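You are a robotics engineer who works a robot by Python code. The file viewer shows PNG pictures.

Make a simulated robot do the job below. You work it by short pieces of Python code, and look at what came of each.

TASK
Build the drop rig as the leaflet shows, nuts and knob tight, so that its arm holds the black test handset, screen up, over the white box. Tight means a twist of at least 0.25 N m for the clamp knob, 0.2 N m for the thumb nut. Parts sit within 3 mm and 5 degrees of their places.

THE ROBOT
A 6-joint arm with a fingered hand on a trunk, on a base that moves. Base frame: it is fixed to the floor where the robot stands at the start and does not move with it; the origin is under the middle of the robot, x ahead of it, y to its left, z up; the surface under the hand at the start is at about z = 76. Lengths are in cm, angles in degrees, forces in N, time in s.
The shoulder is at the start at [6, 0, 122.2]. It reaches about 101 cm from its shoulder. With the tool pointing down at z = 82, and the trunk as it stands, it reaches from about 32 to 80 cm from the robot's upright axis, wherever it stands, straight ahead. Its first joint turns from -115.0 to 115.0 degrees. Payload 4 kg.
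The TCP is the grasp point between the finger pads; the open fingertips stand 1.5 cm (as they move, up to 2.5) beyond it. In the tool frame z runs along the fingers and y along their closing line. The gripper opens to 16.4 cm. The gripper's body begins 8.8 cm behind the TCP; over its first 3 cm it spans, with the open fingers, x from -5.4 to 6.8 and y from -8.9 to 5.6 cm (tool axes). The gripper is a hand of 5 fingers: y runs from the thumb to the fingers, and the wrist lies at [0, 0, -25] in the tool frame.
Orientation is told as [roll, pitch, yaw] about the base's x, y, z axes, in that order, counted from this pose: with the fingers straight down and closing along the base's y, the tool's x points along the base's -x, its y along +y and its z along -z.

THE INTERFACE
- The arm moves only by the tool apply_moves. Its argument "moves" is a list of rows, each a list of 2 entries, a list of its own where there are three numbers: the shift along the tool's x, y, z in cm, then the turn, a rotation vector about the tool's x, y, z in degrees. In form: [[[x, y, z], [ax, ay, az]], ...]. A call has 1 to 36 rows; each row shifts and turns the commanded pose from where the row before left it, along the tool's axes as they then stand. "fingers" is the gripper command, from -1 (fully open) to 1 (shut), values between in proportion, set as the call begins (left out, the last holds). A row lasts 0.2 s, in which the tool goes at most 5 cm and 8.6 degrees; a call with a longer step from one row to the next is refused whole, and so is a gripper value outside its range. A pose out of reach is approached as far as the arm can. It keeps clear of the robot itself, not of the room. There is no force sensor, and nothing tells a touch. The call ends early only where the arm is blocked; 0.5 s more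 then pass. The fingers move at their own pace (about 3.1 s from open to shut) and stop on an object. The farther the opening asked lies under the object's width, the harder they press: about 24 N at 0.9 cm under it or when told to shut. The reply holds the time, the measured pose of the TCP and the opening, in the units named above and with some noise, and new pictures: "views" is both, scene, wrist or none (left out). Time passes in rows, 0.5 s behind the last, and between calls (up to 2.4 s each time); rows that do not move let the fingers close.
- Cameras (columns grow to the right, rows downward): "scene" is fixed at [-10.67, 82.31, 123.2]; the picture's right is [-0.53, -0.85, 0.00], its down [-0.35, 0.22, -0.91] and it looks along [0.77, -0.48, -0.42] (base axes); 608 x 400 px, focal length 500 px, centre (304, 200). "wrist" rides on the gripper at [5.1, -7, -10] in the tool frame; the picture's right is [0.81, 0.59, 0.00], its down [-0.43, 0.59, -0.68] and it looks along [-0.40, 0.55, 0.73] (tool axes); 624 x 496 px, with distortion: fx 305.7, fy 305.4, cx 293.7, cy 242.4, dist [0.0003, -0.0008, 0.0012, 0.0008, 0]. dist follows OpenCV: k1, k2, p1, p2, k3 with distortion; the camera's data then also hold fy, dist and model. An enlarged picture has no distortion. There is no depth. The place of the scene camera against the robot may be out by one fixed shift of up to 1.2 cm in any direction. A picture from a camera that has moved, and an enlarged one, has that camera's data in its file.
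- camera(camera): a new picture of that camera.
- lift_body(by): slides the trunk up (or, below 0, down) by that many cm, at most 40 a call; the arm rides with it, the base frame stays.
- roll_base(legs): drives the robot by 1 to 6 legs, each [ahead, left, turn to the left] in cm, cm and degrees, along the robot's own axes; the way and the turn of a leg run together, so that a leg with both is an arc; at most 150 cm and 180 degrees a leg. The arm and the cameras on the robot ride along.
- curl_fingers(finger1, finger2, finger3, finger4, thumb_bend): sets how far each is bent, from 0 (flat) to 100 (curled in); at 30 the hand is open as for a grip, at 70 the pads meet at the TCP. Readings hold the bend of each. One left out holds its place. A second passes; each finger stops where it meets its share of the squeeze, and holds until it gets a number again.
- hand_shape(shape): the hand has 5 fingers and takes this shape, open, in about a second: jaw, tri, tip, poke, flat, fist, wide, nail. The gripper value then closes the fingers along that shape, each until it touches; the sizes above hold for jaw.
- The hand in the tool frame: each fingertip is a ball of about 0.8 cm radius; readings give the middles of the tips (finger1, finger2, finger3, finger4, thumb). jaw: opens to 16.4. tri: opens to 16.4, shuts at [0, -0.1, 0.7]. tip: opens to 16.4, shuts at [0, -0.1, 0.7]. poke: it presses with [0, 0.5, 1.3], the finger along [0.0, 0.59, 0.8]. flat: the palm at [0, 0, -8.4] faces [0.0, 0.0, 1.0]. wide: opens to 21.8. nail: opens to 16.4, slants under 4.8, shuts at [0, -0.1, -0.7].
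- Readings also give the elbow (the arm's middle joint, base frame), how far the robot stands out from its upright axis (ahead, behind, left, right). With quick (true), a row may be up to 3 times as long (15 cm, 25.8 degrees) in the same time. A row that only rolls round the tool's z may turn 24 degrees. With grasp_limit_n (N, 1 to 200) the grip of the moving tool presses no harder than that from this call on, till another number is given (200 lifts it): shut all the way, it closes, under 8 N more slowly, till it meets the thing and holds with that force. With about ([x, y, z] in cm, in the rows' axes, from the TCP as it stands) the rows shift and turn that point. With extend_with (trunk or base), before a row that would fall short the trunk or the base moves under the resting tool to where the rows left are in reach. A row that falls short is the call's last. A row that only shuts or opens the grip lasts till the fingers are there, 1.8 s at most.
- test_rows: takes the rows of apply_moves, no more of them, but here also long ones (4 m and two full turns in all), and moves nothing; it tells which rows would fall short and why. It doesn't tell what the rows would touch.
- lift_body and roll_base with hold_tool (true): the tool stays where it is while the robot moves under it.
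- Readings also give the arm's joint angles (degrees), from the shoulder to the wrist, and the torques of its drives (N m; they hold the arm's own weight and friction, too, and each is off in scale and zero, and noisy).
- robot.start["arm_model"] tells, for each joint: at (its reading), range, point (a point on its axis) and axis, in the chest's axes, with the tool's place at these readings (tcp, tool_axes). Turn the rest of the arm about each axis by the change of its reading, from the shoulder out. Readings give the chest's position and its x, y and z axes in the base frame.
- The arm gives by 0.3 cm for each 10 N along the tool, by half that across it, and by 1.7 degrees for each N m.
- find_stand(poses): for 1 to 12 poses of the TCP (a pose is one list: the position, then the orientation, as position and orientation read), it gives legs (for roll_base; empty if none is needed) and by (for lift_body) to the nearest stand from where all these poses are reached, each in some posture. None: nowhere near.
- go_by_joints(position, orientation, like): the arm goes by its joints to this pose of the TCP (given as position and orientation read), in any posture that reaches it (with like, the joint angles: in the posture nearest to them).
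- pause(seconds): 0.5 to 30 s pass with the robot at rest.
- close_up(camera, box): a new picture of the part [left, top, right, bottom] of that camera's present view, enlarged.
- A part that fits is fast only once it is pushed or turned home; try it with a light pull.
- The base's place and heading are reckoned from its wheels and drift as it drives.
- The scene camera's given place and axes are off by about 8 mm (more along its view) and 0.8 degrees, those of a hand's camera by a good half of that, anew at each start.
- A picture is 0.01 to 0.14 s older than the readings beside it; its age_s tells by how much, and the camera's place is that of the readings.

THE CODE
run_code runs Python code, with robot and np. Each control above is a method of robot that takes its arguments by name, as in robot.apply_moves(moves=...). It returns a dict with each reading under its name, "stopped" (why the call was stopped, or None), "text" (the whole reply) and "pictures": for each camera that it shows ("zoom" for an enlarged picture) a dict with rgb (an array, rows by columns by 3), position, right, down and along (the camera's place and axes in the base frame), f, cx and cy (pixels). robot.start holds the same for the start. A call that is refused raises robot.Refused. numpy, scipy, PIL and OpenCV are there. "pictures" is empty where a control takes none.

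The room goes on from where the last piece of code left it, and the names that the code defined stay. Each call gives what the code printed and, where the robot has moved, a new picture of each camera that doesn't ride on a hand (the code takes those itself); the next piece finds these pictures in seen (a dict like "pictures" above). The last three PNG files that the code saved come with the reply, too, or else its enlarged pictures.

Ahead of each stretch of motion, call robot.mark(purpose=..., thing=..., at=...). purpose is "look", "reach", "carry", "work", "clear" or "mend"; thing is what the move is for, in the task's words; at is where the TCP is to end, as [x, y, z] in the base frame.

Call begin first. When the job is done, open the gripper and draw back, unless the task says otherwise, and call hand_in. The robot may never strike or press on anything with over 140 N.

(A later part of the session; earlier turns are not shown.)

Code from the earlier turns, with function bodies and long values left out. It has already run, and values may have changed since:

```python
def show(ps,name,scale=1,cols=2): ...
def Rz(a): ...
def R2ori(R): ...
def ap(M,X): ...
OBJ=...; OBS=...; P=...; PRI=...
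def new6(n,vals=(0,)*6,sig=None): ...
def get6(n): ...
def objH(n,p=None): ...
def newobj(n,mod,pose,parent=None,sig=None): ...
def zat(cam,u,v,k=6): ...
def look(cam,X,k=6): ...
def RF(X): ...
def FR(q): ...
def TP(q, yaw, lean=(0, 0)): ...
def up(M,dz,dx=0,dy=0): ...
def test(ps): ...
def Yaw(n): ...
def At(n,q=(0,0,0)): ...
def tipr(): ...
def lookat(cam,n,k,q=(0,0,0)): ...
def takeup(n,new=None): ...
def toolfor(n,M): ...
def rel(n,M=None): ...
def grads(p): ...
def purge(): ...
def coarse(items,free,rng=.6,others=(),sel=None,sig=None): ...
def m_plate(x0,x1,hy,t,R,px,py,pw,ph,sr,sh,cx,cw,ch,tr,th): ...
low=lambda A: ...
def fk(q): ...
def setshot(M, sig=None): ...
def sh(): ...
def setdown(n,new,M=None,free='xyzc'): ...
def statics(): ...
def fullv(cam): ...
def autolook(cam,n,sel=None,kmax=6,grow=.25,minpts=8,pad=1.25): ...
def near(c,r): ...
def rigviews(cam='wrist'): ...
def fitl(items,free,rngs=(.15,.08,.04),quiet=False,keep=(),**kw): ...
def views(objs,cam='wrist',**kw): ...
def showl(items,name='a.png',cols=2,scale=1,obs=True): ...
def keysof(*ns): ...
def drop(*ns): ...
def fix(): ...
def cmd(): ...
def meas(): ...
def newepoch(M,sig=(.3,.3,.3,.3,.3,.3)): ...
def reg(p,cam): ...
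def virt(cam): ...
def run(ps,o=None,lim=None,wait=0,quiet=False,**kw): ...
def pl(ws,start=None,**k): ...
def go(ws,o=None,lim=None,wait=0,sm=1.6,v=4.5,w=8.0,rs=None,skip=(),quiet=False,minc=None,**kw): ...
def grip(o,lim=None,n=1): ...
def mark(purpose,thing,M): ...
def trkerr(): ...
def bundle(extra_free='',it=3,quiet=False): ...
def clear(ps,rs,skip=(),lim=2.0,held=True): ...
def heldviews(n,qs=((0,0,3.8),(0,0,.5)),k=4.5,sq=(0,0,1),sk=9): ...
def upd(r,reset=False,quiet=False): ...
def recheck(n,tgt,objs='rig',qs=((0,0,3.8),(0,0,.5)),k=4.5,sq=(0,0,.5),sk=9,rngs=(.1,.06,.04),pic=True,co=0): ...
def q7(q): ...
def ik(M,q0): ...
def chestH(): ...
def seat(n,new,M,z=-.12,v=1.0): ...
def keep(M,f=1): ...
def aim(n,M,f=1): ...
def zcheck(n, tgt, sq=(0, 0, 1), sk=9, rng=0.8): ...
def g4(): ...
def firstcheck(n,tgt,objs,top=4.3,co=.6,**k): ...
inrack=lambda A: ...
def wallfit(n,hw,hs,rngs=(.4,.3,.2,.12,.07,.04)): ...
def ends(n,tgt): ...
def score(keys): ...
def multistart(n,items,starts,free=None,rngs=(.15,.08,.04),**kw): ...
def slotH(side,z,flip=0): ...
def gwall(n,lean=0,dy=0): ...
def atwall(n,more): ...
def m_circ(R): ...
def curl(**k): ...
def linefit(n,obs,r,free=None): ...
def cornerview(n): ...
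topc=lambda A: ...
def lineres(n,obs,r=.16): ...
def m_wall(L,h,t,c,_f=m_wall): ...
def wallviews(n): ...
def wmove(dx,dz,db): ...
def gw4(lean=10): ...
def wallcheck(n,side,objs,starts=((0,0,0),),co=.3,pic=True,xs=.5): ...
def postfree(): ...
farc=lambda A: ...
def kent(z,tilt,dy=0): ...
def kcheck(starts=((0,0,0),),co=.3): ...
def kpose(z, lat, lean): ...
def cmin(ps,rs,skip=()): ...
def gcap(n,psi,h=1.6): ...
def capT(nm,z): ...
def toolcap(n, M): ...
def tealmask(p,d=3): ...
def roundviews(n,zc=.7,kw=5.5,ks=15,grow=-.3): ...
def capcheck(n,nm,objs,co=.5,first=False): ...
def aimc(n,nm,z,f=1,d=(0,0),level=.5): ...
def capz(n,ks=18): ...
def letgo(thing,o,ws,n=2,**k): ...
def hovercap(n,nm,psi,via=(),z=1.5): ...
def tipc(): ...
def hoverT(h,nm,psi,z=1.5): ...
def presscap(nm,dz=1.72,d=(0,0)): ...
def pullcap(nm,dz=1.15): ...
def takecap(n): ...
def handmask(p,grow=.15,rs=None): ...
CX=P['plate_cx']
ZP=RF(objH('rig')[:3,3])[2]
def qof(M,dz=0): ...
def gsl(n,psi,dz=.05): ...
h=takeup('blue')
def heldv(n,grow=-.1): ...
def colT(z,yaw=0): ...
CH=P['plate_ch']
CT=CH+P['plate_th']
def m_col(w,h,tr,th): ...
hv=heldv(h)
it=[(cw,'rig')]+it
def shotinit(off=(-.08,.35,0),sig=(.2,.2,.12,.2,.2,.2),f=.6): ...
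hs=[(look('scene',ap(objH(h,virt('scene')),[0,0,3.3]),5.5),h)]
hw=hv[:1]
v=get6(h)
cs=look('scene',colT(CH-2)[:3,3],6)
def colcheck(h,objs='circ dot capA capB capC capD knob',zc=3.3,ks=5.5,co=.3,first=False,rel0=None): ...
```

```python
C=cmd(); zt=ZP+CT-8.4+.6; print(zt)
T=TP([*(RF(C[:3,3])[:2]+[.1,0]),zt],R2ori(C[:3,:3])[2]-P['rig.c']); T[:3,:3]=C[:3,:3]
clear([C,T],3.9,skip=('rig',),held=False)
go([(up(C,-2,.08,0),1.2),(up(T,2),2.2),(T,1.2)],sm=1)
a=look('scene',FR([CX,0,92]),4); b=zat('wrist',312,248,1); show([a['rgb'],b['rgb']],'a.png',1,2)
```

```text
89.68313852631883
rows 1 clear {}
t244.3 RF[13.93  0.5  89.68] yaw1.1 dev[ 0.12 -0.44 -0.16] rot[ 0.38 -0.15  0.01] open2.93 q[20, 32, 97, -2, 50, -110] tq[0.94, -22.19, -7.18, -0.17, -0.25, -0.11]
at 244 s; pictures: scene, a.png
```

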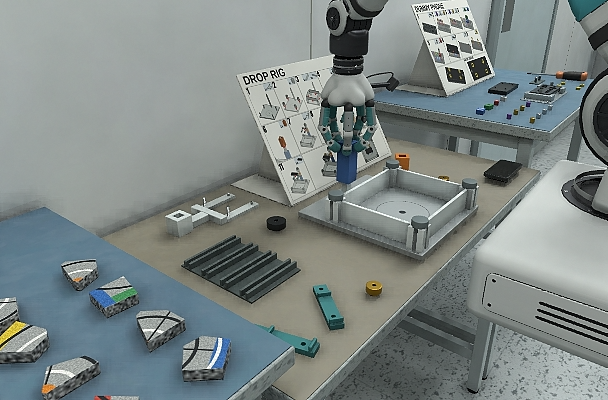

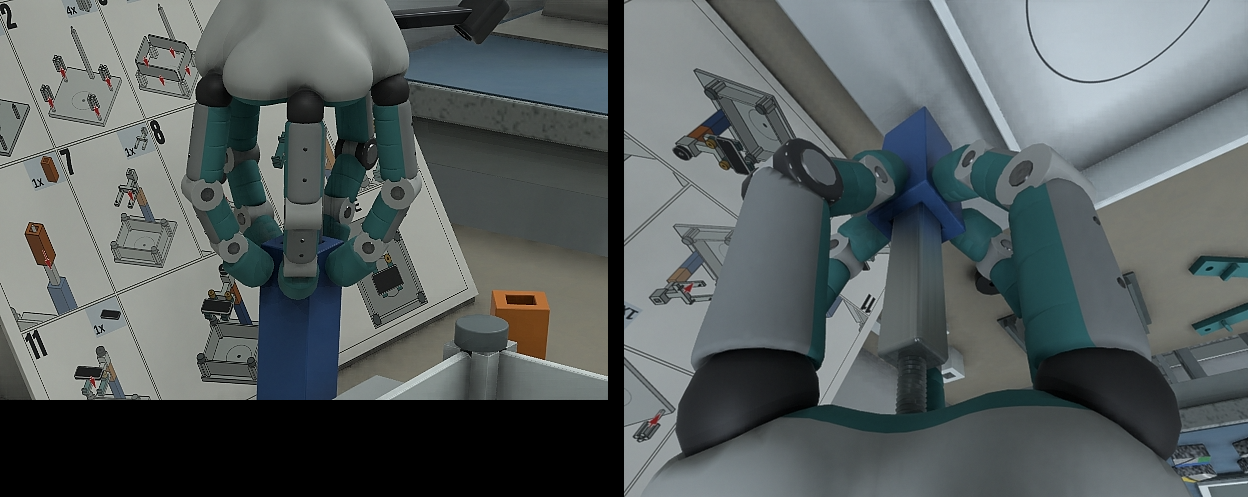

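```python
OBJ['blueh']['ghost']=True; newobj('blueP','blue',[CX,0,0,0,0,0],'rig'); OBJ['blueP']['free']='xyc'; PRI['blueP.x']=(CX,.05); PRI['blueP.y']=(0,.05)
C=cmd(); g=gsl('orange',Yaw('orange')); print(Yaw('orange'),qof(g))
W0=[(up(C,3),2.0),up(C,10.4)]
ws=[TP([12.4,-8,100],12),up(g,9,0,2),up(g,5),(up(g,2.4),1.5)]; ps=pl(ws,start=W0[-1]); c=clear(ps,3.9); t=test(pl(W0,sm=1)+ps[1:]+[g])
assert 'every row' in t and min(x[0] for x in c.values())>.7
letgo('blue sleeve',6.0,W0,n=3,sm=1)
mark('reach','orange sleeve',g); go(ws)
it=views('orange nut2 circ dot capA capD blueP'); print([n for p,n in it]); shotinit()
coarse([x for x in it if x[1] in ('circ','dot','orange')],sh()+':xy',.4,others=statics()); fitl(it,sh()+' orange:xyc blueP:c',keep=keysof('orange')); trkerr(); print(At('orange'),Yaw('orange'))
s=lookat('scene','blueP',5,(0,0,6)); fitl([(s,'blueP')],'blueP:zc',rngs=(.3,.15,.08)); P['blueP.z']=0; drop('blueP')
showl(it[:5]+[(s,'blueP')],cols=3,scale=.6); purge()
```

```text
33.9170331636063 ([39, 48, 81, 0, 50, -162], 0.0)
rows 10 clear {'rig': (1.05, 2.0, 20), 'orange': (1.54, 10.0, 20), 'capD': (1.38, 10.0, 19)}
every row is in reach
fingertips at the last pose, as now bent (base frame): [[73.0, 1.2, 81.2], [71.6, 3.5, 81.1], [73.0, 5.5, 81.1], [75.4, 4.7, 81.2], [75.6, 2.0, 81.1]]
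t247.4 RF[ 13.93   0.5  100.08] yaw1.1 dev[ 0.05 -0.13  0.03] rot[ 0.39 -0.25  0.01] open6.22 q[20, 24, 93, -2, 62, -110] tq[0.52, -19.84, -7.45, -0.21, 0.05, -0.02] 
t250.5 RF[ 10.85 -19.03  84.26] yaw33.9 dev[ 0.55 -0.48 -0.1 ] rot[0.08 0.06 0.07] open6.22 q[39, 47, 79, 0, 53, -162] tq[0.6, -24.88, -7.2, -0.22, -0.01, -0.03] 
['orange', 'nut2', 'circ', 'capD', 'blueP']
shift wrist orange [0.22 0.1 ] q3.2; shift wrist circ [0.13 0.  ] q4.7; 
w523/orange 84/131 0.12mm; w524/nut2 59/78 0.17mm; w525/circ 30/58 0.02mm; w526/capD 41/74 0.23mm; w527/blueP 25/80 0.06mm; 
s123.x=0.516(0.005) s123.y=-0.019(0.005) s123.z=-0.086(0.007) s123.a=0.117(0.025) s123.b=0.336(0.036) s123.c=-0.010(0.016) orange.x=73.373(0.002) orange.y=3.648(0.002) orange.c=53.438(0.068) blueP.c=1.335(0.320)
true-cmd [ 0.481 -0.188 -0.087] [ 0.22  0.28 -0.01] true-read [-0.07  0.29  0.02] [ 0.14  0.22 -0.08]
[ 10.852 -19.024  75.918] 33.948119736076734
s528/blueP 106/108 0.34mm; 
blueP.z=-0.041(0.009) blueP.c=2.051(0.371)
at 251 s; pictures: scene, a.png
```

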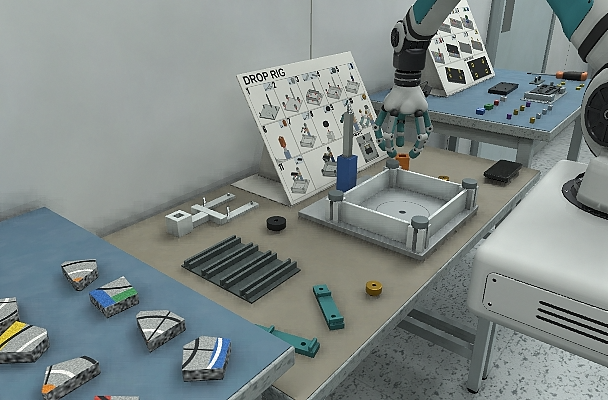

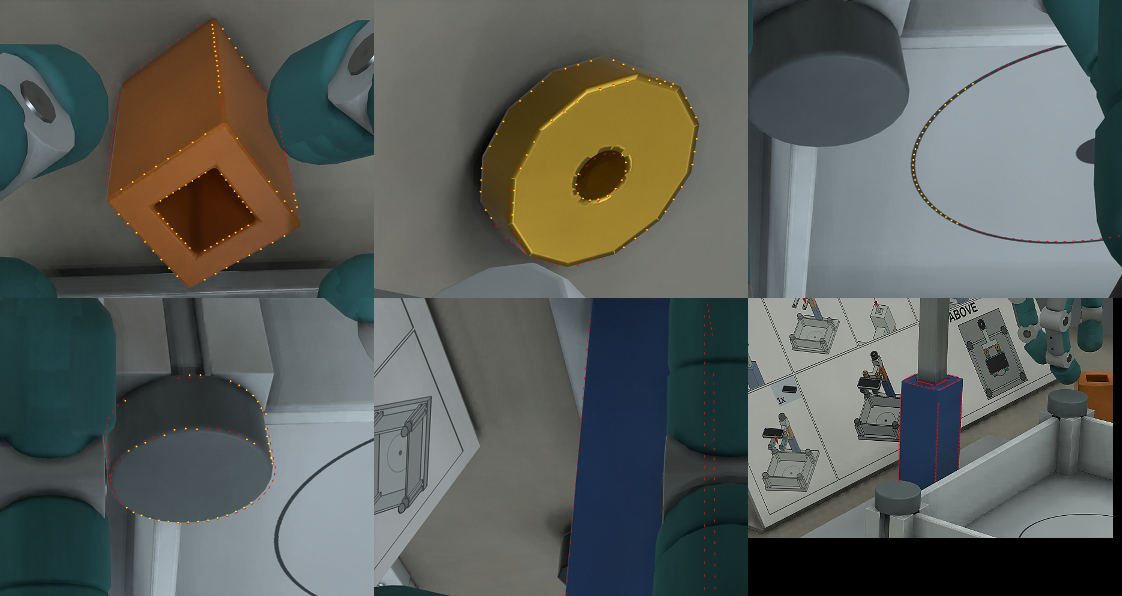

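```python
g=gsl('orange',Yaw('orange'))
go([(keep(g,.7),1.4)],sm=1,rs=3.9,skip=('orange',),minc=.4); grip(0,lim=14,n=4); print(tipr(),tipc())
h=takeup('orange'); hv=heldv(h); v=get6(h); new6(h,v,sig=(.3,.3,.1,2,2,3))
fitl(hv,h+':xyzabc',rngs=(.2,.12,.07,.04),thr=.8); drop(h)
C=cmd(); T=up(toolfor(h,colT(CT+1.0)),.15,-.12,.25); print(RF(T[:3,3]))
ws=[(up(C,1.5),1.5),up(C,9,0,.3),up(T,-1,-1.5,-11),up(T,1.2,0,-2.5),(T,1.0)]
ps=pl(ws); c=clear(ps,2.3); t=test(ps)
assert 'every row' in t and min(x[0] for k,x in c.items() if 'table' not in k)>.6
mark('carry','orange sleeve',toolfor(h,colT(P['blue_h']))); go(ws)
_=colcheck(h,zc=1.8,ks=6,first=True,co=.5)
```

```text
rows 3 clear {'rig': (1.78, 3.0, 19), 'postD': (0.57, 3.0, 19), 'capD': (0.29, 3.0, 18)}
Traceback (most recent call last):
  File "code149", line 2, in <module>
    go([(keep(g,.7),1.4)],sm=1,rs=3.9,skip=('orange',),minc=.4); grip(0,lim=14,n=4); print(tipr(),tipc())
    ~~^^^^^^^^^^^^^^^^^^^^^^^^^^^^^^^^^^^^^^^^^^^^^^^^^^^^^^^^^
RuntimeError: too close
at 251 s; pictures: none, as the robot has not moved
```

```python
g=gsl('orange',Yaw('orange'),.15)
go([(keep(g,.7),1.2)],sm=1,o=5.6); grip(0,lim=14,n=3); print(tipr(),tipc())
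h=takeup('orange'); hv=heldv(h); v=get6(h); new6(h,v,sig=(.3,.3,.1,2,2,3))
fitl(hv,h+':xyzabc',rngs=(.2,.12,.07,.04),thr=.8); drop(h)
C=cmd(); T=up(toolfor(h,colT(CT+1.0)),.15,-.12,.25); print(RF(T[:3,3]))
ws=[(up(C,1.5),1.5),up(C,9,0,.3),up(T,-1,-1.5,-11),up(T,1.2,0,-2.5),(T,1.0)]
ps=pl(ws); c=clear(ps,2.3); t=test(ps)
assert 'every row' in t and min(x[0] for k,x in c.items() if 'table' not in k)>.6
mark('carry','orange sleeve',toolfor(h,colT(P['blue_h']))); go(ws)
_=colcheck(h,zc=1.8,ks=6,first=True,co=.5)
```

```text
t251.5 RF[ 10.52 -18.89  82.05] yaw34.0 dev[ 0.41 -0.38 -0.04] rot[-0.04 -0.06  0.03] open5.52 q[39, 48, 81, 0, 50, -162] tq[0.6, -25.47, -6.44, -0.18, -0.09, -0.01] 
t253.4 RF[ 10.52 -18.89  82.05] yaw34.0 dev[ 0.39 -0.35 -0.06] rot[-0.09  0.03  0.13] open3.06 q[39, 48, 81, 0, 50, -162] tq[0.58, -25.34, -7.07, -0.13, -0.12, -0.07] 
[2.171 2.365 2.172 2.239 2.33 ] (array([ 0.019, -0.008]), np.float64(2.257213667234167))
w529/orangeh 65/131 0.08mm; s530/orangeh 16/77 0.04mm; 
orangeh.x=0.072(0.014) orangeh.y=-0.011(0.019) orangeh.z=-6.117(0.009) orangeh.a=0.545(0.176) orangeh.b=0.108(0.153) orangeh.c=-2.437(0.203)
[ 13.689   0.316 104.75 ]
rows 13 clear {'postD': (1.85, 0.0, 18), 'capD': (1.18, 0.0, 18), 'held:table': (0.0, 0.0, 5), 'held:rig': (1.17, 13.0, 58)}
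every row is in reach
fingertips at the last pose, as now bent (base frame): [[68.0, 21.3, 104.0], [67.9, 24.0, 104.1], [70.2, 24.7, 104.1], [72.1, 22.8, 104.1], [70.7, 20.4, 104.0]]
t257.2 RF[ 13.69   0.32 104.75] yaw2.4 dev[ 0.23 -0.43 -0.13] rot[ 0.35 -0.08 -0.05] open2.99 q[21, 22, 89, 0, 69, -113] tq[0.49, -20.51, -8.16, -0.21, -0.06, -0.06] 
['circ', 'capA', 'capB', 'rig']
shift wrist circ [0.15 0.11] q4.7; 
shift wrist orangeh [-0.07 -0.09] q3.0; 
w531/orangeh 71/131 0.08mm; s533/orangeh 53/131 0.33mm; w534/circ 45/45 0.02mm; w535/capA 10/81 0.12mm; w536/capB 77/81 0.11mm; w537/rig 52/66 0.13mm; 
orangeh.x=0.108(0.017) orangeh.y=-0.003(0.021) orangeh.z=-6.173(0.025) orangeh.a=1.543(0.171) orangeh.b=-0.072(0.157) orangeh.c=-2.291(0.210) s126.x=0.192(0.015) s126.y=-0.272(0.022) s126.z=-0.280(0.024) s126.a=0.417(0.043) s126.b=0.071(0.043) s126.c=-0.173(0.023)
true-cmd [ 0.091 -0.32  -0.279] [ 0.42 -0.07 -0.17] true-read [-0.14  0.11 -0.15] [ 0.07  0.01 -0.13]
rel [ 0.014 -0.017 20.77   1.421 -0.211 -0.027]
at 257 s; pictures: scene, a.png
```

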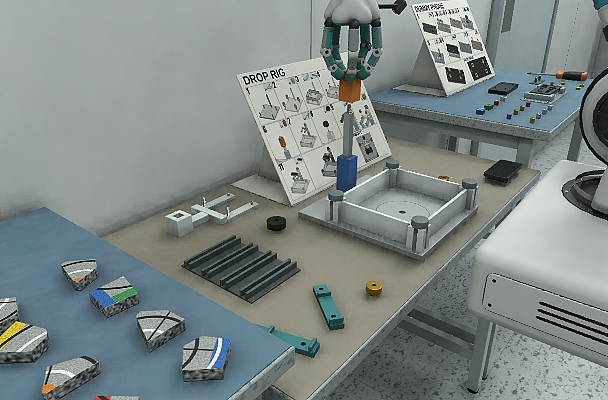

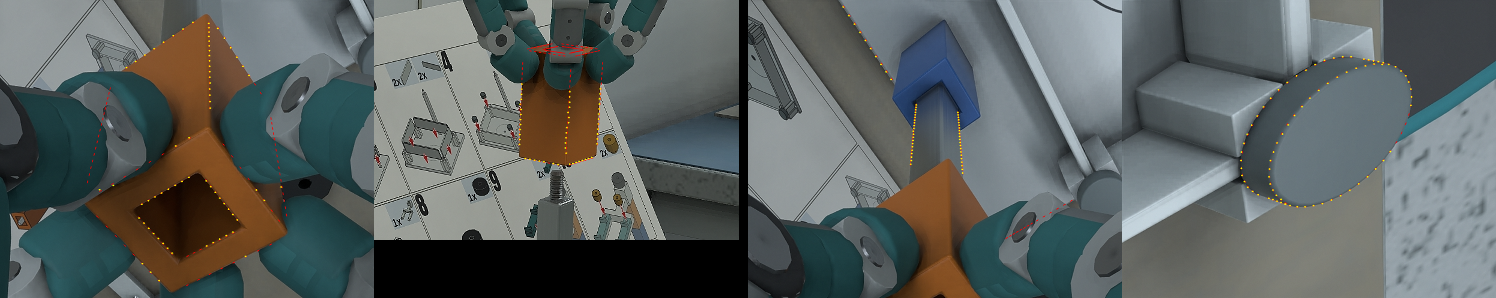

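```python
P[h+'.a']-=.25
go([(aim(h,colT(CT+.15),.95),.5),(aim(h,colT(CH+.4),.95),.8)],sm=1)
_=colcheck(h,zc=1.8,ks=6)
```

```text
t258.6 RF[ 13.7    0.44 102.76] yaw2.5 dev[ 0.12 -0.31  0.02] rot[ 0.19 -0.15 -0.06] open3.00 q[20, 23, 91, -2, 66, -111] tq[0.5, -20.06, -8.16, -0.2, -0.06, -0.02] 
['circ', 'capB', 'rig']
shift wrist circ [ 0.19 -0.3 ] q4.7; 
w538/orangeh 73/131 0.06mm; s540/orangeh 45/131 0.31mm; w541/circ 48/48 0.03mm; w542/capB 77/81 0.13mm; w543/rig 48/62 0.11mm; 
orangeh.x=0.132(0.016) orangeh.y=0.005(0.021) orangeh.z=-6.223(0.025) orangeh.a=1.426(0.171) orangeh.b=-0.069(0.156) orangeh.c=-2.575(0.191) s127.x=0.264(0.014) s127.y=-0.194(0.021) s127.z=-0.246(0.025) s127.a=0.424(0.047) s127.b=-0.043(0.045) s127.c=-0.190(0.023)
true-cmd [ 0.184 -0.271 -0.246] [ 0.39 -0.18 -0.19] true-read [ 0.07  0.04 -0.27] [ 0.19 -0.03 -0.13]
rel [ 0.134  0.04  18.765  0.123 -0.105 -0.309]
at 259 s; pictures: scene, a.png
```

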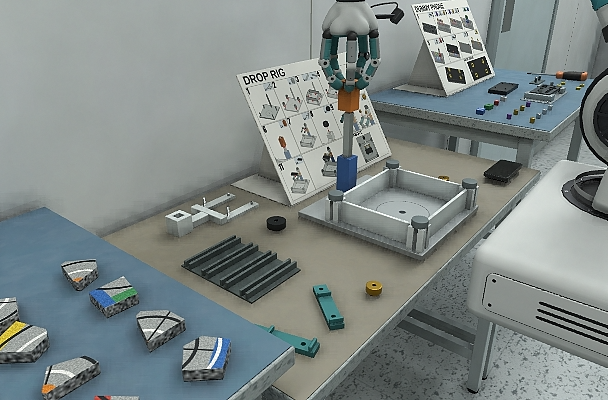

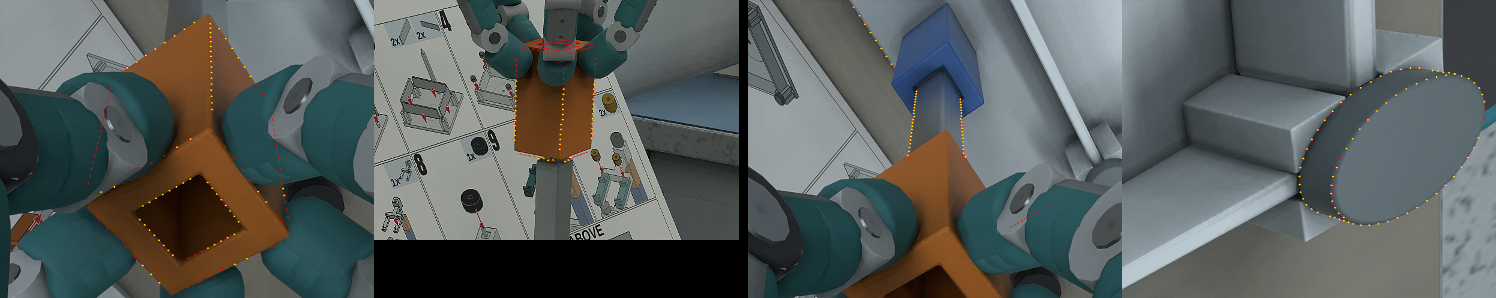

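```python
C=cmd(); go([(up(C,-.2,-.09,-.05),.3),(up(C,-.6,-.09,-.05),.3),(up(C,-1.5,-.09,-.05),.5)],sm=1)
_=colcheck(h,zc=1.8,ks=6)
```

```text
t260.0 RF[ 13.61   0.39 101.26] yaw2.5 dev[ 0.23 -0.38  0.02] rot[ 0.19 -0.15 -0.06] open3.06 q[21, 23, 92, -2, 64, -112] tq[0.94, -20.22, -8.27, -0.16, -0.12, -0.08] 
['circ', 'capB', 'rig']
shift wrist circ [-0.14  0.09] q4.7; 
w544/orangeh 73/131 0.06mm; s546/orangeh 43/131 0.33mm; w547/circ 50/50 0.04mm; w548/capB 62/62 0.12mm; w549/rig 36/50 0.07mm; 
orangeh.x=0.132(0.017) orangeh.y=-0.048(0.021) orangeh.z=-6.221(0.027) orangeh.a=1.025(0.174) orangeh.b=-0.102(0.159) orangeh.c=-2.438(0.199) s128.x=0.202(0.016) s128.y=-0.195(0.022) s128.z=-0.222(0.027) s128.a=0.447(0.052) s128.b=-0.013(0.052) s128.c=-0.189(0.025)
true-cmd [ 0.126 -0.251 -0.222] [ 0.42 -0.16 -0.19] true-read [-0.1   0.13 -0.24] [ 0.23 -0.01 -0.13]
rel [-0.014 -0.039 17.292 -0.245 -0.133 -0.171]
at 260 s; pictures: scene, a.png
```

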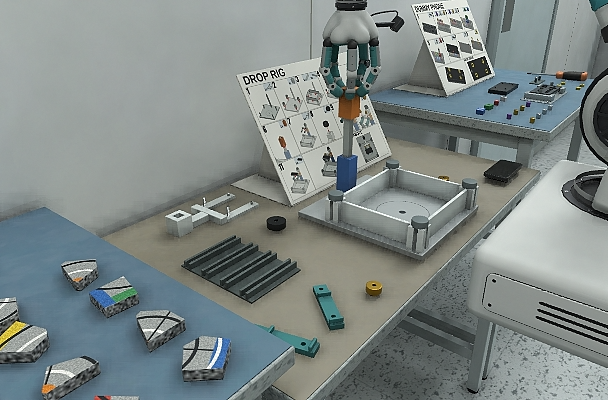

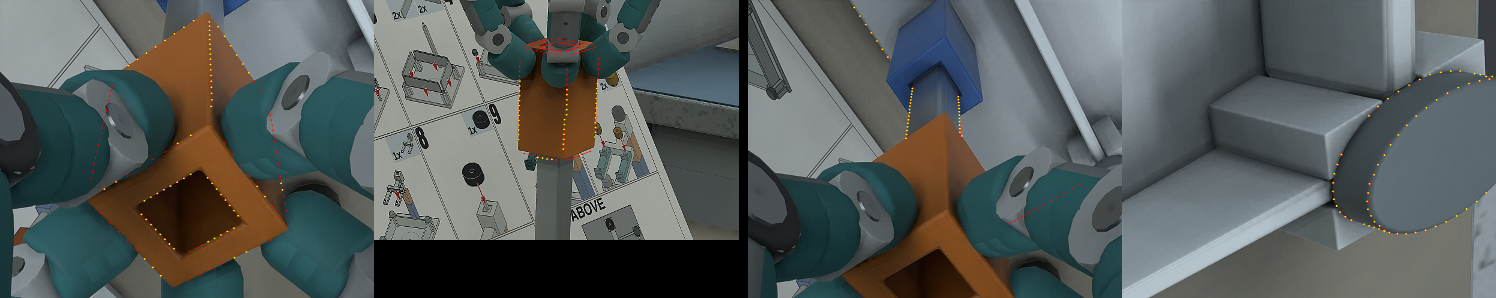

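```python
C=cmd(); T=up(C,-8.52,.02,0)
go([(up(C,-1.5),1.2),(up(T,1.0),2.2),(T,.5)],sm=1)
newobj('orangeP','orange',[CX,0,P['blue_h'],0,0,0],'rig'); OBJ['orangeP'].update(free='xyc',ghost=True); PRI['orangeP.x']=(CX,.05); PRI['orangeP.y']=(0,.05)
s=lookat('scene','orangeP',6,(0,0,1.5)); tealmask(s); fitl([(s,'orangeP')],'orangeP:zc',rngs=(.3,.15,.08)); P['orangeP.z']=P['blue_h']; drop('orangeP')
a=autolook('scene','arm'); print(At('arm'),Yaw('arm'),OBJ['arm'])
coarse([(a,'arm')],'arm:xy',.7); fitl([(a,'arm')],'arm:xyc',rngs=(.25,.15,.08,.05)); print(At('arm'),Yaw('arm'))
showl([(s,'orangeP'),(a,'arm')],cols=2,scale=1)
```

```text
t261.7 RF[13.63  0.39 92.74] yaw2.5 dev[ 0.35 -0.29  0.03] rot[ 0.19 -0.15 -0.06] open3.06 q[21, 29, 96, -2, 54, -111] tq[0.44, -21.69, -7.25, -0.14, -0.23, -0.05] 
s550/orangeP 51/107 0.43mm; 
orangeP.z=8.988(0.030) orangeP.c=0.589(0.356)
[30.706 31.925 75.918] -88.97775377864636 {'model': 'arm', 'parent': 'table'}
shift scene arm [-0.07 -0.21] q2.8; 
s551/arm 307/312 0.12mm; 
arm.x=75.582(0.010) arm.y=58.208(0.005) arm.c=-69.758(0.043)
[31.138 31.672 75.918] -89.24759344918101
at 262 s; pictures: scene, a.png
```

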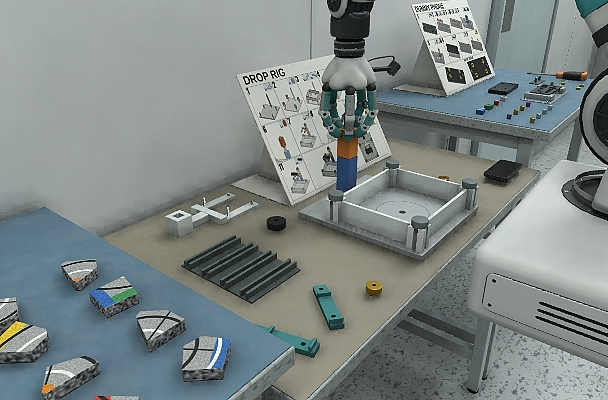

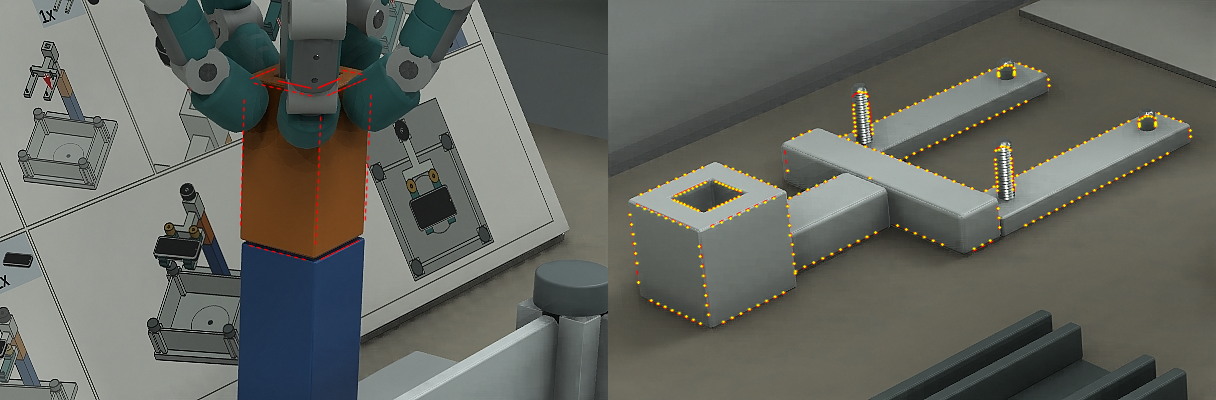

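```python
go([(up(cmd(),-.25),.3)],sm=1)
OBJ['orangeh']['ghost']=True; OBJ['orangeP'].pop('ghost')
C=cmd(); g=gsl('arm',Yaw('arm'),.15); print(qof(g))
W0=[(up(C,3),2.0),up(C,7.4)]
ws=[TP([17,9,100],-18),up(g,10,-3,-3),up(g,5.5),(up(g,2.5),1.5)]; ps=pl(ws,start=W0[-1]); c=clear(ps,4.2); t=test(pl(W0,sm=1)+ps[1:]+[g]); clear([up(g,3),g],4.2,skip=('arm',))
assert 'every row' in t and min(x[0] for x in c.values())>.7
letgo('orange sleeve',6.6,W0,n=2,sm=1)
mark('reach','fork arm',g); go(ws)
shotinit(); it=views('arm knob'); print([n for p,n in it]); it.append((lookat('wrist','arm',3.5,(0,0,2.5)),'arm'))
s=autolook('scene','arm'); 
coarse(it,sh()+':xy',.5,others=statics()); fitl(it,sh()+' arm:xyc',keep=keysof('arm')); trkerr(); print(At('arm'),Yaw('arm'))
s2=lookat('scene','orangeP',5,(0,0,2.5)); fitl([(s2,'orangeP')],'orangeP:zc',rngs=(.3,.15,.08)); P['orangeP.z']=P['blue_h']; drop('orangeP')
showl(it+[(s,'arm'),(s2,'orangeP')],cols=3,scale=.6); purge()
```

```text
t262.4 RF[13.63  0.39 92.49] yaw2.5 dev[ 0.25 -0.4   0.19] rot[ 0.19 -0.15 -0.06] open3.06 q[21, 29, 96, -2, 54, -111] tq[0.96, -19.03, -6.76, -0.21, -0.5, -0.09] 
([-9, 65, 54, 0, 61, 9], 0.0)
rows 17 clear {'rig': (0.95, 2.0, 34), 'arm': (1.71, 17.0, 20)}
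every row is in reach
fingertips at the last pose, as now bent (base frame): [[74.3, 59.7, 79.0], [76.9, 59.9, 79.0], [77.7, 57.4, 79.0], [75.8, 55.7, 79.0], [73.4, 57.2, 78.9]]
rows 1 clear {}
t265.2 RF[13.63  0.39 99.89] yaw2.5 dev[ 0.35 -0.41  0.15] rot[ 0.2  -0.25 -0.06] open6.55 q[21, 24, 93, -2, 62, -111] tq[0.26, -19.57, -7.74, -0.18, 0.04, 0.01] 
t269.1 RF[31.14 31.67 82.07] yaw-89.2 dev[ 0.14 -0.17  0.09] rot[-0.    0.    0.44] open6.54 q[-9, 62, 55, 0, 63, 9] tq[0.59, -28.9, -7.35, -0.12, -0.05, -0.09] 
['arm']
shift wrist arm [0.29 0.  ] q2.6; shift wrist arm [ 0.29 -0.02] q2.8; 
w552/arm 135/323 0.09mm; w553/arm 94/131 0.05mm; 
s132.x=0.030(0.015) s132.y=-0.181(0.009) s132.z=-0.076(0.019) s132.a=-0.150(0.112) s132.b=0.280(0.114) s132.c=0.163(0.068) arm.x=75.581(0.010) arm.y=58.208(0.005) arm.c=-69.751(0.042)
true-cmd [-0.031 -0.181 -0.075] [-0.05  0.31  0.16] true-read [-0.18 -0.01 -0.17] [-0.05  0.31 -0.28]
[31.137 31.672 75.918] -89.24129831942304
s555/orangeP 107/107 0.17mm; 
orangeP.z=8.940(0.008) orangeP.c=1.374(0.339)
at 269 s; pictures: scene, a.png
```

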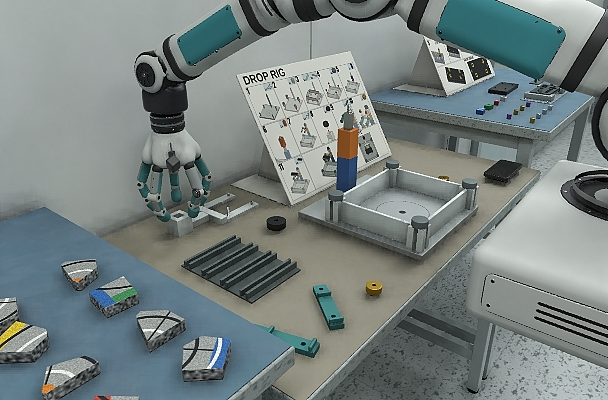

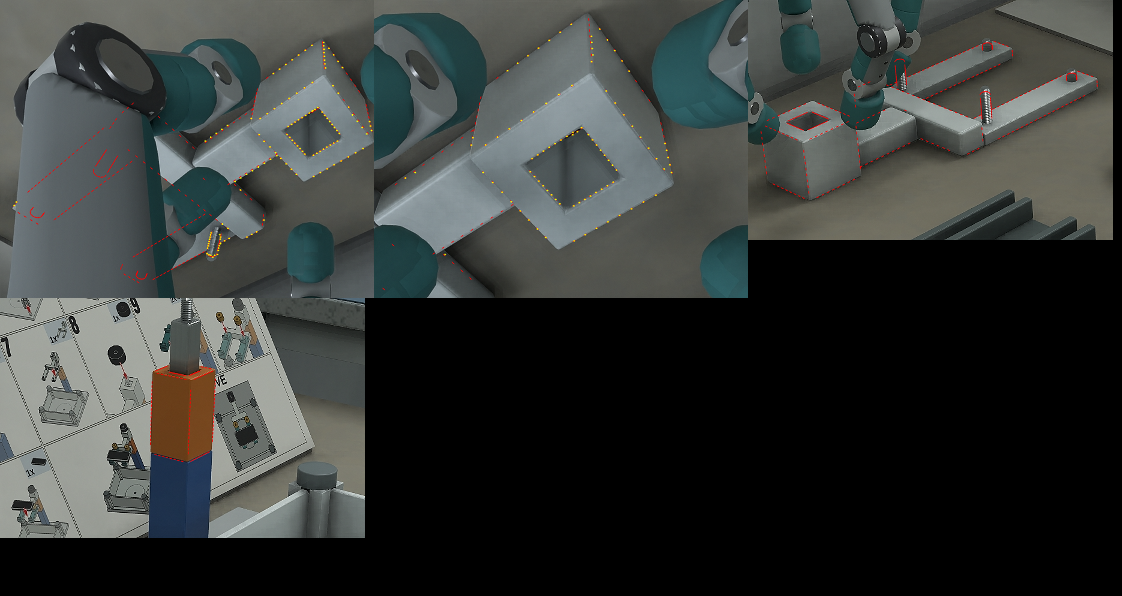

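```python
g=gsl('arm',Yaw('arm'),.02)
go([(keep(g,.75),1.3)],sm=1); grip(0,lim=24,n=4); print(tipr(),tipc())
h=takeup('arm'); print(get6(h).round(2))
C=cmd(); mark('carry','fork arm',toolfor(h,colT(P['blue_h']+P['orange_h'],180))); go([(up(C,1.5),1.0),(up(C,3.5),1.5)],sm=1)
hv=heldv(h); hv.append((lookat('wrist',h,3.2,(1,0,2.5)),h)); v=get6(h); new6(h,v,sig=(.3,.3,.15,3,3,3)); shotinit(off=(-.15,0,-.1))
fitl(hv[::2],h,rngs=(.25,.15,.08),thr=.8,quiet=True); coarse(hv[1:2],sh()+':xyz',.4)
fitl(hv,h+' '+sh(),rngs=(.25,.15,.08,.04),thr=.8); trkerr(); showl(hv,cols=3,scale=.7); drop(h)
```

```text
t270.2 RF[31.16 31.81 79.51] yaw-89.4 dev[ 0.2  -0.25 -0.04] rot[ 0.17 -0.16 -0.05] open6.54 q[-9, 64, 54, 0, 61, 9] tq[0.53, -29.16, -7.23, -0.13, -0.1, -0.1] 
t273.2 RF[31.16 31.81 79.51] yaw-89.4 dev[ 0.16 -0.3   0.04] rot[ 0.27 -0.16 -0.05] open3.64 q[-9, 64, 55, 0, 60, 9] tq[0.55, -29.35, -8.42, -0.13, -0.01, -0.08] 
[2.48  2.381 2.314 2.324 2.53 ] (array([ 0.077, -0.086]), np.float64(2.4089076630040362))
[-0.04  0.01 -3.52  0.08  0.01 -0.04]
t274.4 RF[31.16 31.81 83.01] yaw-89.4 dev[ 0.29 -0.25  0.19] rot[-0.13 -0.07  0.05] open3.68 q[-9, 61, 55, 0, 63, 9] tq[0.55, -29.16, -8.67, -0.34, 0.12, 0.01] 
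shift scene armh [ 0.23 -0.03] q2.6; 
w556/armh 127/319 0.13mm; s557/armh 231/311 0.09mm; w558/armh 44/143 0.05mm; 
armh.x=-0.125(0.016) armh.y=-0.089(0.019) armh.z=-3.438(0.026) armh.a=1.305(0.107) armh.b=1.049(0.078) armh.c=0.221(0.058) s135.x=-0.062(0.086) s135.y=-0.251(0.030) s135.z=0.171(0.046) s135.a=-0.225(0.083) s135.b=0.124(0.119) s135.c=-0.292(0.077)
true-cmd [-0.141 -0.216  0.172] [-0.17  0.19 -0.29] true-read [-0.43  0.03 -0.02] [-0.04  0.26 -0.35]
at 274 s; pictures: scene, a.png
```

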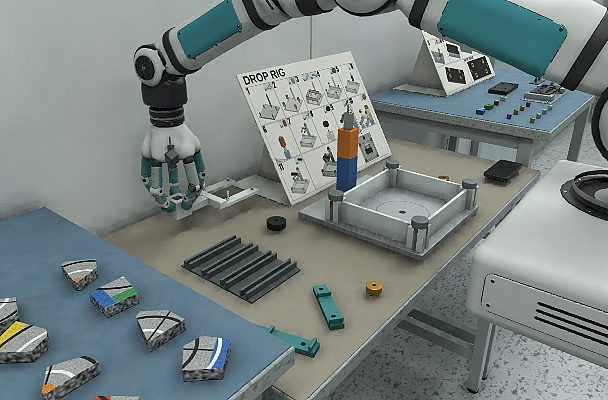

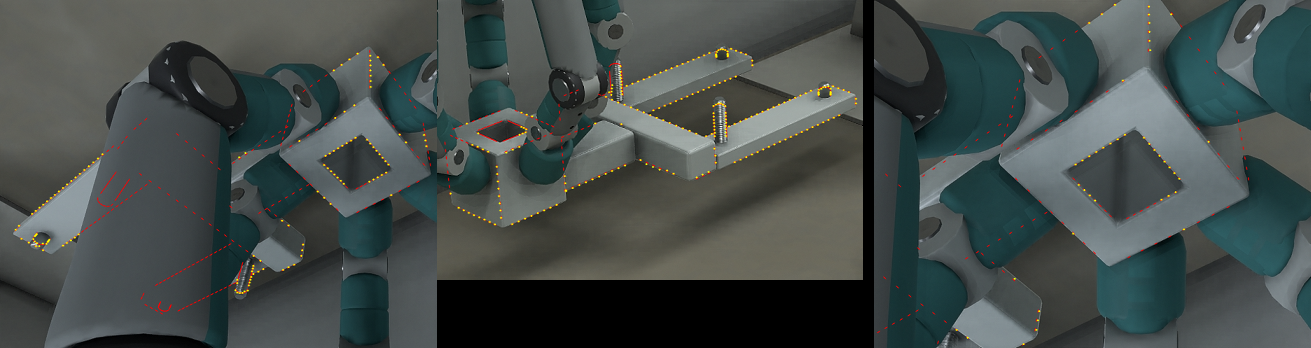

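```python
C=cmd(); T=up(toolfor(h,colT(CT+1.0,180)),.15,-.1,.2); print(RF(T[:3,3]),qof(T))
ws=[TP([29,30,89],-104),TP([23,22,99],-145),up(T,1.8,1.5,6),up(T,1.2,0,1),(T,1.0)]
ps=pl(ws,w=7); c=clear(ps,2.4,lim=3); t=test(ps)
assert 'every row' in t and min(x[0] for k,x in c.items() if 'table' not in k)>.8
go(ws,w=7)
def armcheck(h,first=False,co=.3,objs='circ dot capA capB capC capD orangeP nut2'):
    drop(h); hw=heldv(h)[:1]+[(lookat('wrist',h,3.2,(1,0,2.5)),h)]; tealmask(hw[1][0])
    hs=[(lookat('scene',h,6,(2.5,0,1)),h),(lookat('scene',h,6,(12,0,1)),h)]
    for s,_ in hs: tealmask(s)
    it=views(objs); cw=look('wrist',colT(CT-5)[:3,3],3); cw['mask']=handmask(cw); it=it+[(cw,'rig')]; print([n for p,n in it])
    if first: shotinit(off=(-.1,.1,-.15))
    coarse([x for x in it if x[1] in('circ','dot')],sh()+':xyabc',co,others=statics())
    v=get6(h); new6(h,v,sig=(.3,.3,.1,2,2,3))
    fitl(hw,h,rngs=(.15,.08),thr=.8,quiet=True)
    fitl(hw+hs+it,h+' '+sh(),rngs=(.2,.12,.06,.04),thr=.8); trkerr(); print('rel',rel(h,colT(0,180)))
    showl((hw+hs+it[::-1])[:6],cols=3,scale=.6); drop(h,'orangeP'); purge(); return hw,hs,it
_=armcheck(h,True,.6)
```

```text
[ 13.733   0.033 102.07 ] ([21, 24, 90, 1, 67, 69], 0.0)
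rows 18 clear {'held:leaflet': (1.7, 3.7, 179), 'held:rig': (1.17, 18.0, 36)}
every row is in reach
fingertips at the last pose, as now bent (base frame): [[71.8, 23.9, 101.4], [71.7, 20.9, 101.5], [69.4, 20.1, 101.5], [67.6, 22.3, 101.5], [69.0, 24.7, 101.5]]
t279.2 RF[ 13.73   0.03 102.07] yaw-180.2 dev[ 0.39 -0.4  -0.07] rot[-0.1   0.15  0.1 ] open3.66 q[22, 25, 89, 1, 68, 69] tq[0.5, -21.79, -8.21, -0.17, 0.09, 0.0] 
['circ', 'capA', 'capB', 'orangeP', 'nut2', 'rig']
shift wrist circ [0.21 0.25] q4.7; 
w559/armh 122/319 0.20mm; w561/armh 39/143 0.07mm; s562/armh 169/246 0.16mm; s563/armh 214/237 0.14mm; w564/circ 34/67 0.04mm; w565/capA 44/51 0.09mm; w566/capB 77/78 0.14mm; w567/orangeP 98/106 0.16mm; w568/nut2 28/70 0.09mm; w569/rig 9/24 0.08mm; 
armh.x=-0.116(0.005) armh.y=-0.137(0.007) armh.z=-3.496(0.009) armh.a=0.701(0.053) armh.b=1.261(0.035) armh.c=-0.029(0.033) s136.x=0.138(0.004) s136.y=0.193(0.006) s136.z=-0.194(0.008) s136.a=-0.170(0.016) s136.b=0.072(0.016) s136.c=0.017(0.011)
true-cmd [ 0.194  0.136 -0.195] [-0.14  0.12  0.02] true-read [-0.19  0.54 -0.12] [-0.03 -0.03 -0.09]
rel [-0.077 -0.377 20.853 -0.467  0.091 -0.242]
at 279 s; pictures: scene, a.png
```

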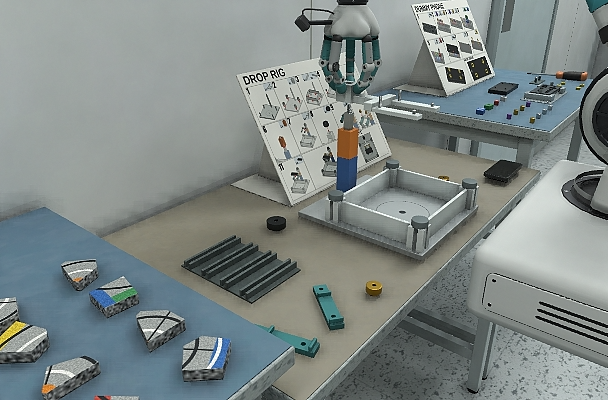

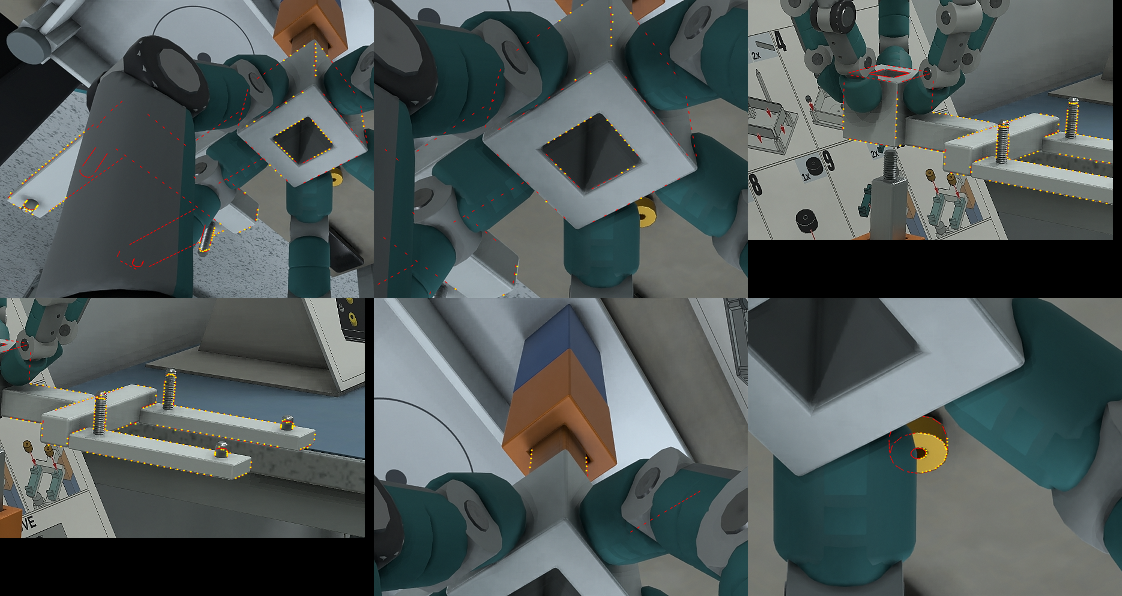

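```python
go([(aim(h,colT(CT+.15,180),.9),.5),(aim(h,colT(CH+.4,180),.9),.8)],sm=1)
_=armcheck(h)
```

```text
t280.5 RF[ 13.68  -0.3  100.  ] yaw-180.0 dev[ 0.31 -0.5  -0.04] rot[ 0.38  0.05 -0.14] open3.69 q[22, 26, 90, 1, 66, 68] tq[0.77, -21.95, -8.26, -0.12, 0.09, -0.07] 
['circ', 'capA', 'capB', 'orangeP', 'nut2', 'rig']
shift wrist circ [0.18 0.12] q4.7; 
w570/armh 119/319 0.17mm; w572/armh 38/145 0.09mm; s573/armh 169/245 0.16mm; s574/armh 217/252 0.11mm; w575/circ 29/61 0.07mm; w576/capA 42/48 0.15mm; w577/capB 77/77 0.15mm; w578/orangeP 95/101 0.15mm; w579/nut2 34/78 0.14mm; w580/rig 4/18 0.14mm; 
armh.x=-0.110(0.005) armh.y=-0.149(0.007) armh.z=-3.498(0.009) armh.a=0.352(0.054) armh.b=1.303(0.036) armh.c=0.006(0.034) s137.x=0.126(0.004) s137.y=0.180(0.006) s137.z=-0.108(0.008) s137.a=0.272(0.016) s137.b=0.144(0.016) s137.c=-0.192(0.011)
true-cmd [ 0.178  0.128 -0.109] [ 0.3   0.05 -0.19] true-read [-0.13  0.63 -0.07] [-0.07 -0.   -0.05]
rel [-0.002 -0.044 18.867 -0.775  0.109 -0.178]
at 281 s; pictures: scene, a.png
```

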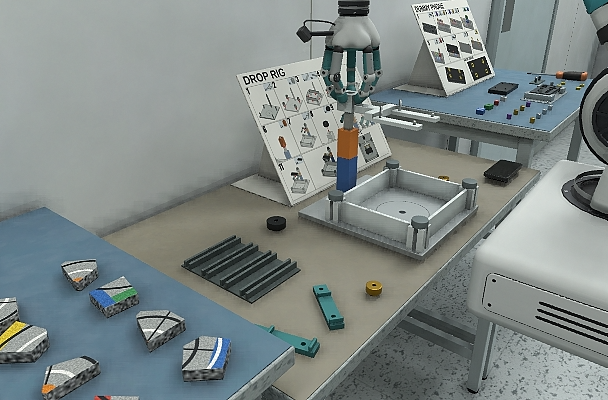

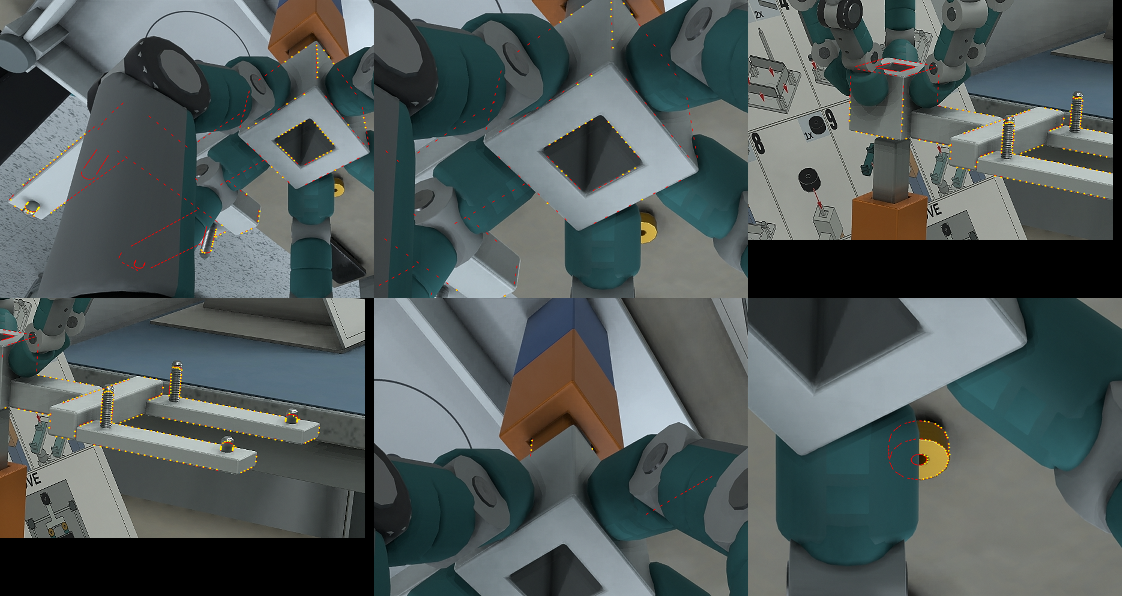

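```python
C=cmd(); go([(up(C,-.65,0,-.03),.3),(up(C,-1.6,0,-.03),.5)],sm=1)
_=armcheck(h)
```

```text
t282.0 RF[13.68 -0.33 98.4 ] yaw-180.0 dev[ 0.22 -0.34 -0.11] rot[ 0.38  0.15 -0.24] open3.66 q[22, 27, 91, 1, 64, 68] tq[0.91, -22.11, -8.55, -0.11, 0.07, -0.1] 
['circ', 'capA', 'capB', 'orangeP', 'nut2', 'rig']
shift wrist circ [0.1  0.08] q4.7; 
w581/armh 125/319 0.19mm; w583/armh 41/144 0.10mm; s584/armh 167/246 0.16mm; s585/armh 223/260 0.12mm; w586/circ 21/59 0.07mm; w587/capA 44/49 0.14mm; w588/capB 77/77 0.16mm; w589/orangeP 67/83 0.15mm; w590/nut2 38/78 0.12mm; w591/rig 5/19 0.06mm; 
armh.x=-0.117(0.005) armh.y=-0.158(0.007) armh.z=-3.495(0.009) armh.a=0.448(0.056) armh.b=1.298(0.036) armh.c=-0.082(0.033) s138.x=0.055(0.004) s138.y=0.200(0.006) s138.z=-0.122(0.008) s138.a=0.261(0.016) s138.b=0.164(0.016) s138.c=-0.193(0.011)
true-cmd [ 0.118  0.171 -0.122] [ 0.3   0.07 -0.19] true-read [-0.11  0.51 -0.01] [-0.08 -0.08  0.05]
rel [ 0.052 -0.065 17.257 -0.675  0.081 -0.265]
at 282 s; pictures: scene, a.png
```

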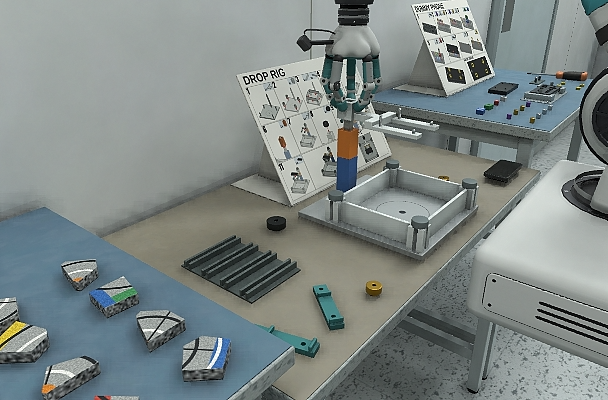

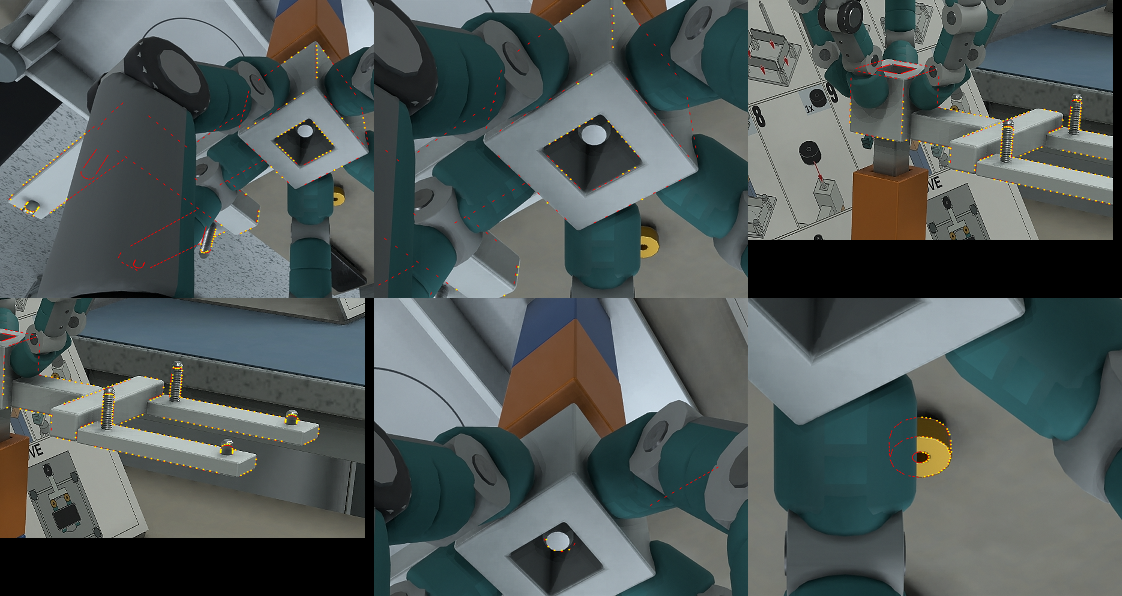

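```python
ZA=P['blue_h']+P['orange_h']
C=cmd(); T=up(C,-2.58,.05,-.03); T[:3,:3]=Rz(.2)@T[:3,:3]
go([(up(T,.7),1.0),(T,.4)],sm=1)
_=armcheck(h); print(ZA)
```

```text
t283.2 RF[13.73 -0.36 95.82] yaw-179.8 dev[ 0.08 -0.22  0.22] rot[ 0.18 -0.15 -0.04] open3.70 q[22, 28, 93, 0, 60, 68] tq[0.31, -18.78, -6.07, -0.13, 0.68, -0.03] 
['capA', 'capB', 'orangeP', 'nut2', 'rig']

w592/armh 124/314 0.17mm; w594/armh 30/138 0.07mm; s595/armh 171/242 0.13mm; s596/armh 225/261 0.13mm; w597/capA 44/52 0.08mm; w598/capB 50/53 0.13mm; w599/orangeP 38/57 0.14mm; w600/nut2 34/78 0.13mm; w601/rig 2/24 0.18mm; 
armh.x=-0.118(0.005) armh.y=-0.108(0.008) armh.z=-3.467(0.009) armh.a=0.702(0.057) armh.b=1.237(0.037) armh.c=-0.105(0.034) s139.x=-0.010(0.005) s139.y=0.249(0.006) s139.z=0.083(0.009) s139.a=-0.028(0.020) s139.b=-0.035(0.020) s139.c=-0.117(0.013)
true-cmd [0.073 0.239 0.082] [-0.04 -0.02 -0.12] true-read [-0.    0.46 -0.14] [-0.22  0.13 -0.08]
rel [ 0.041 -0.032 14.907 -0.084  0.111 -0.007]
14.793607223133542
at 283 s; pictures: scene, a.png
```

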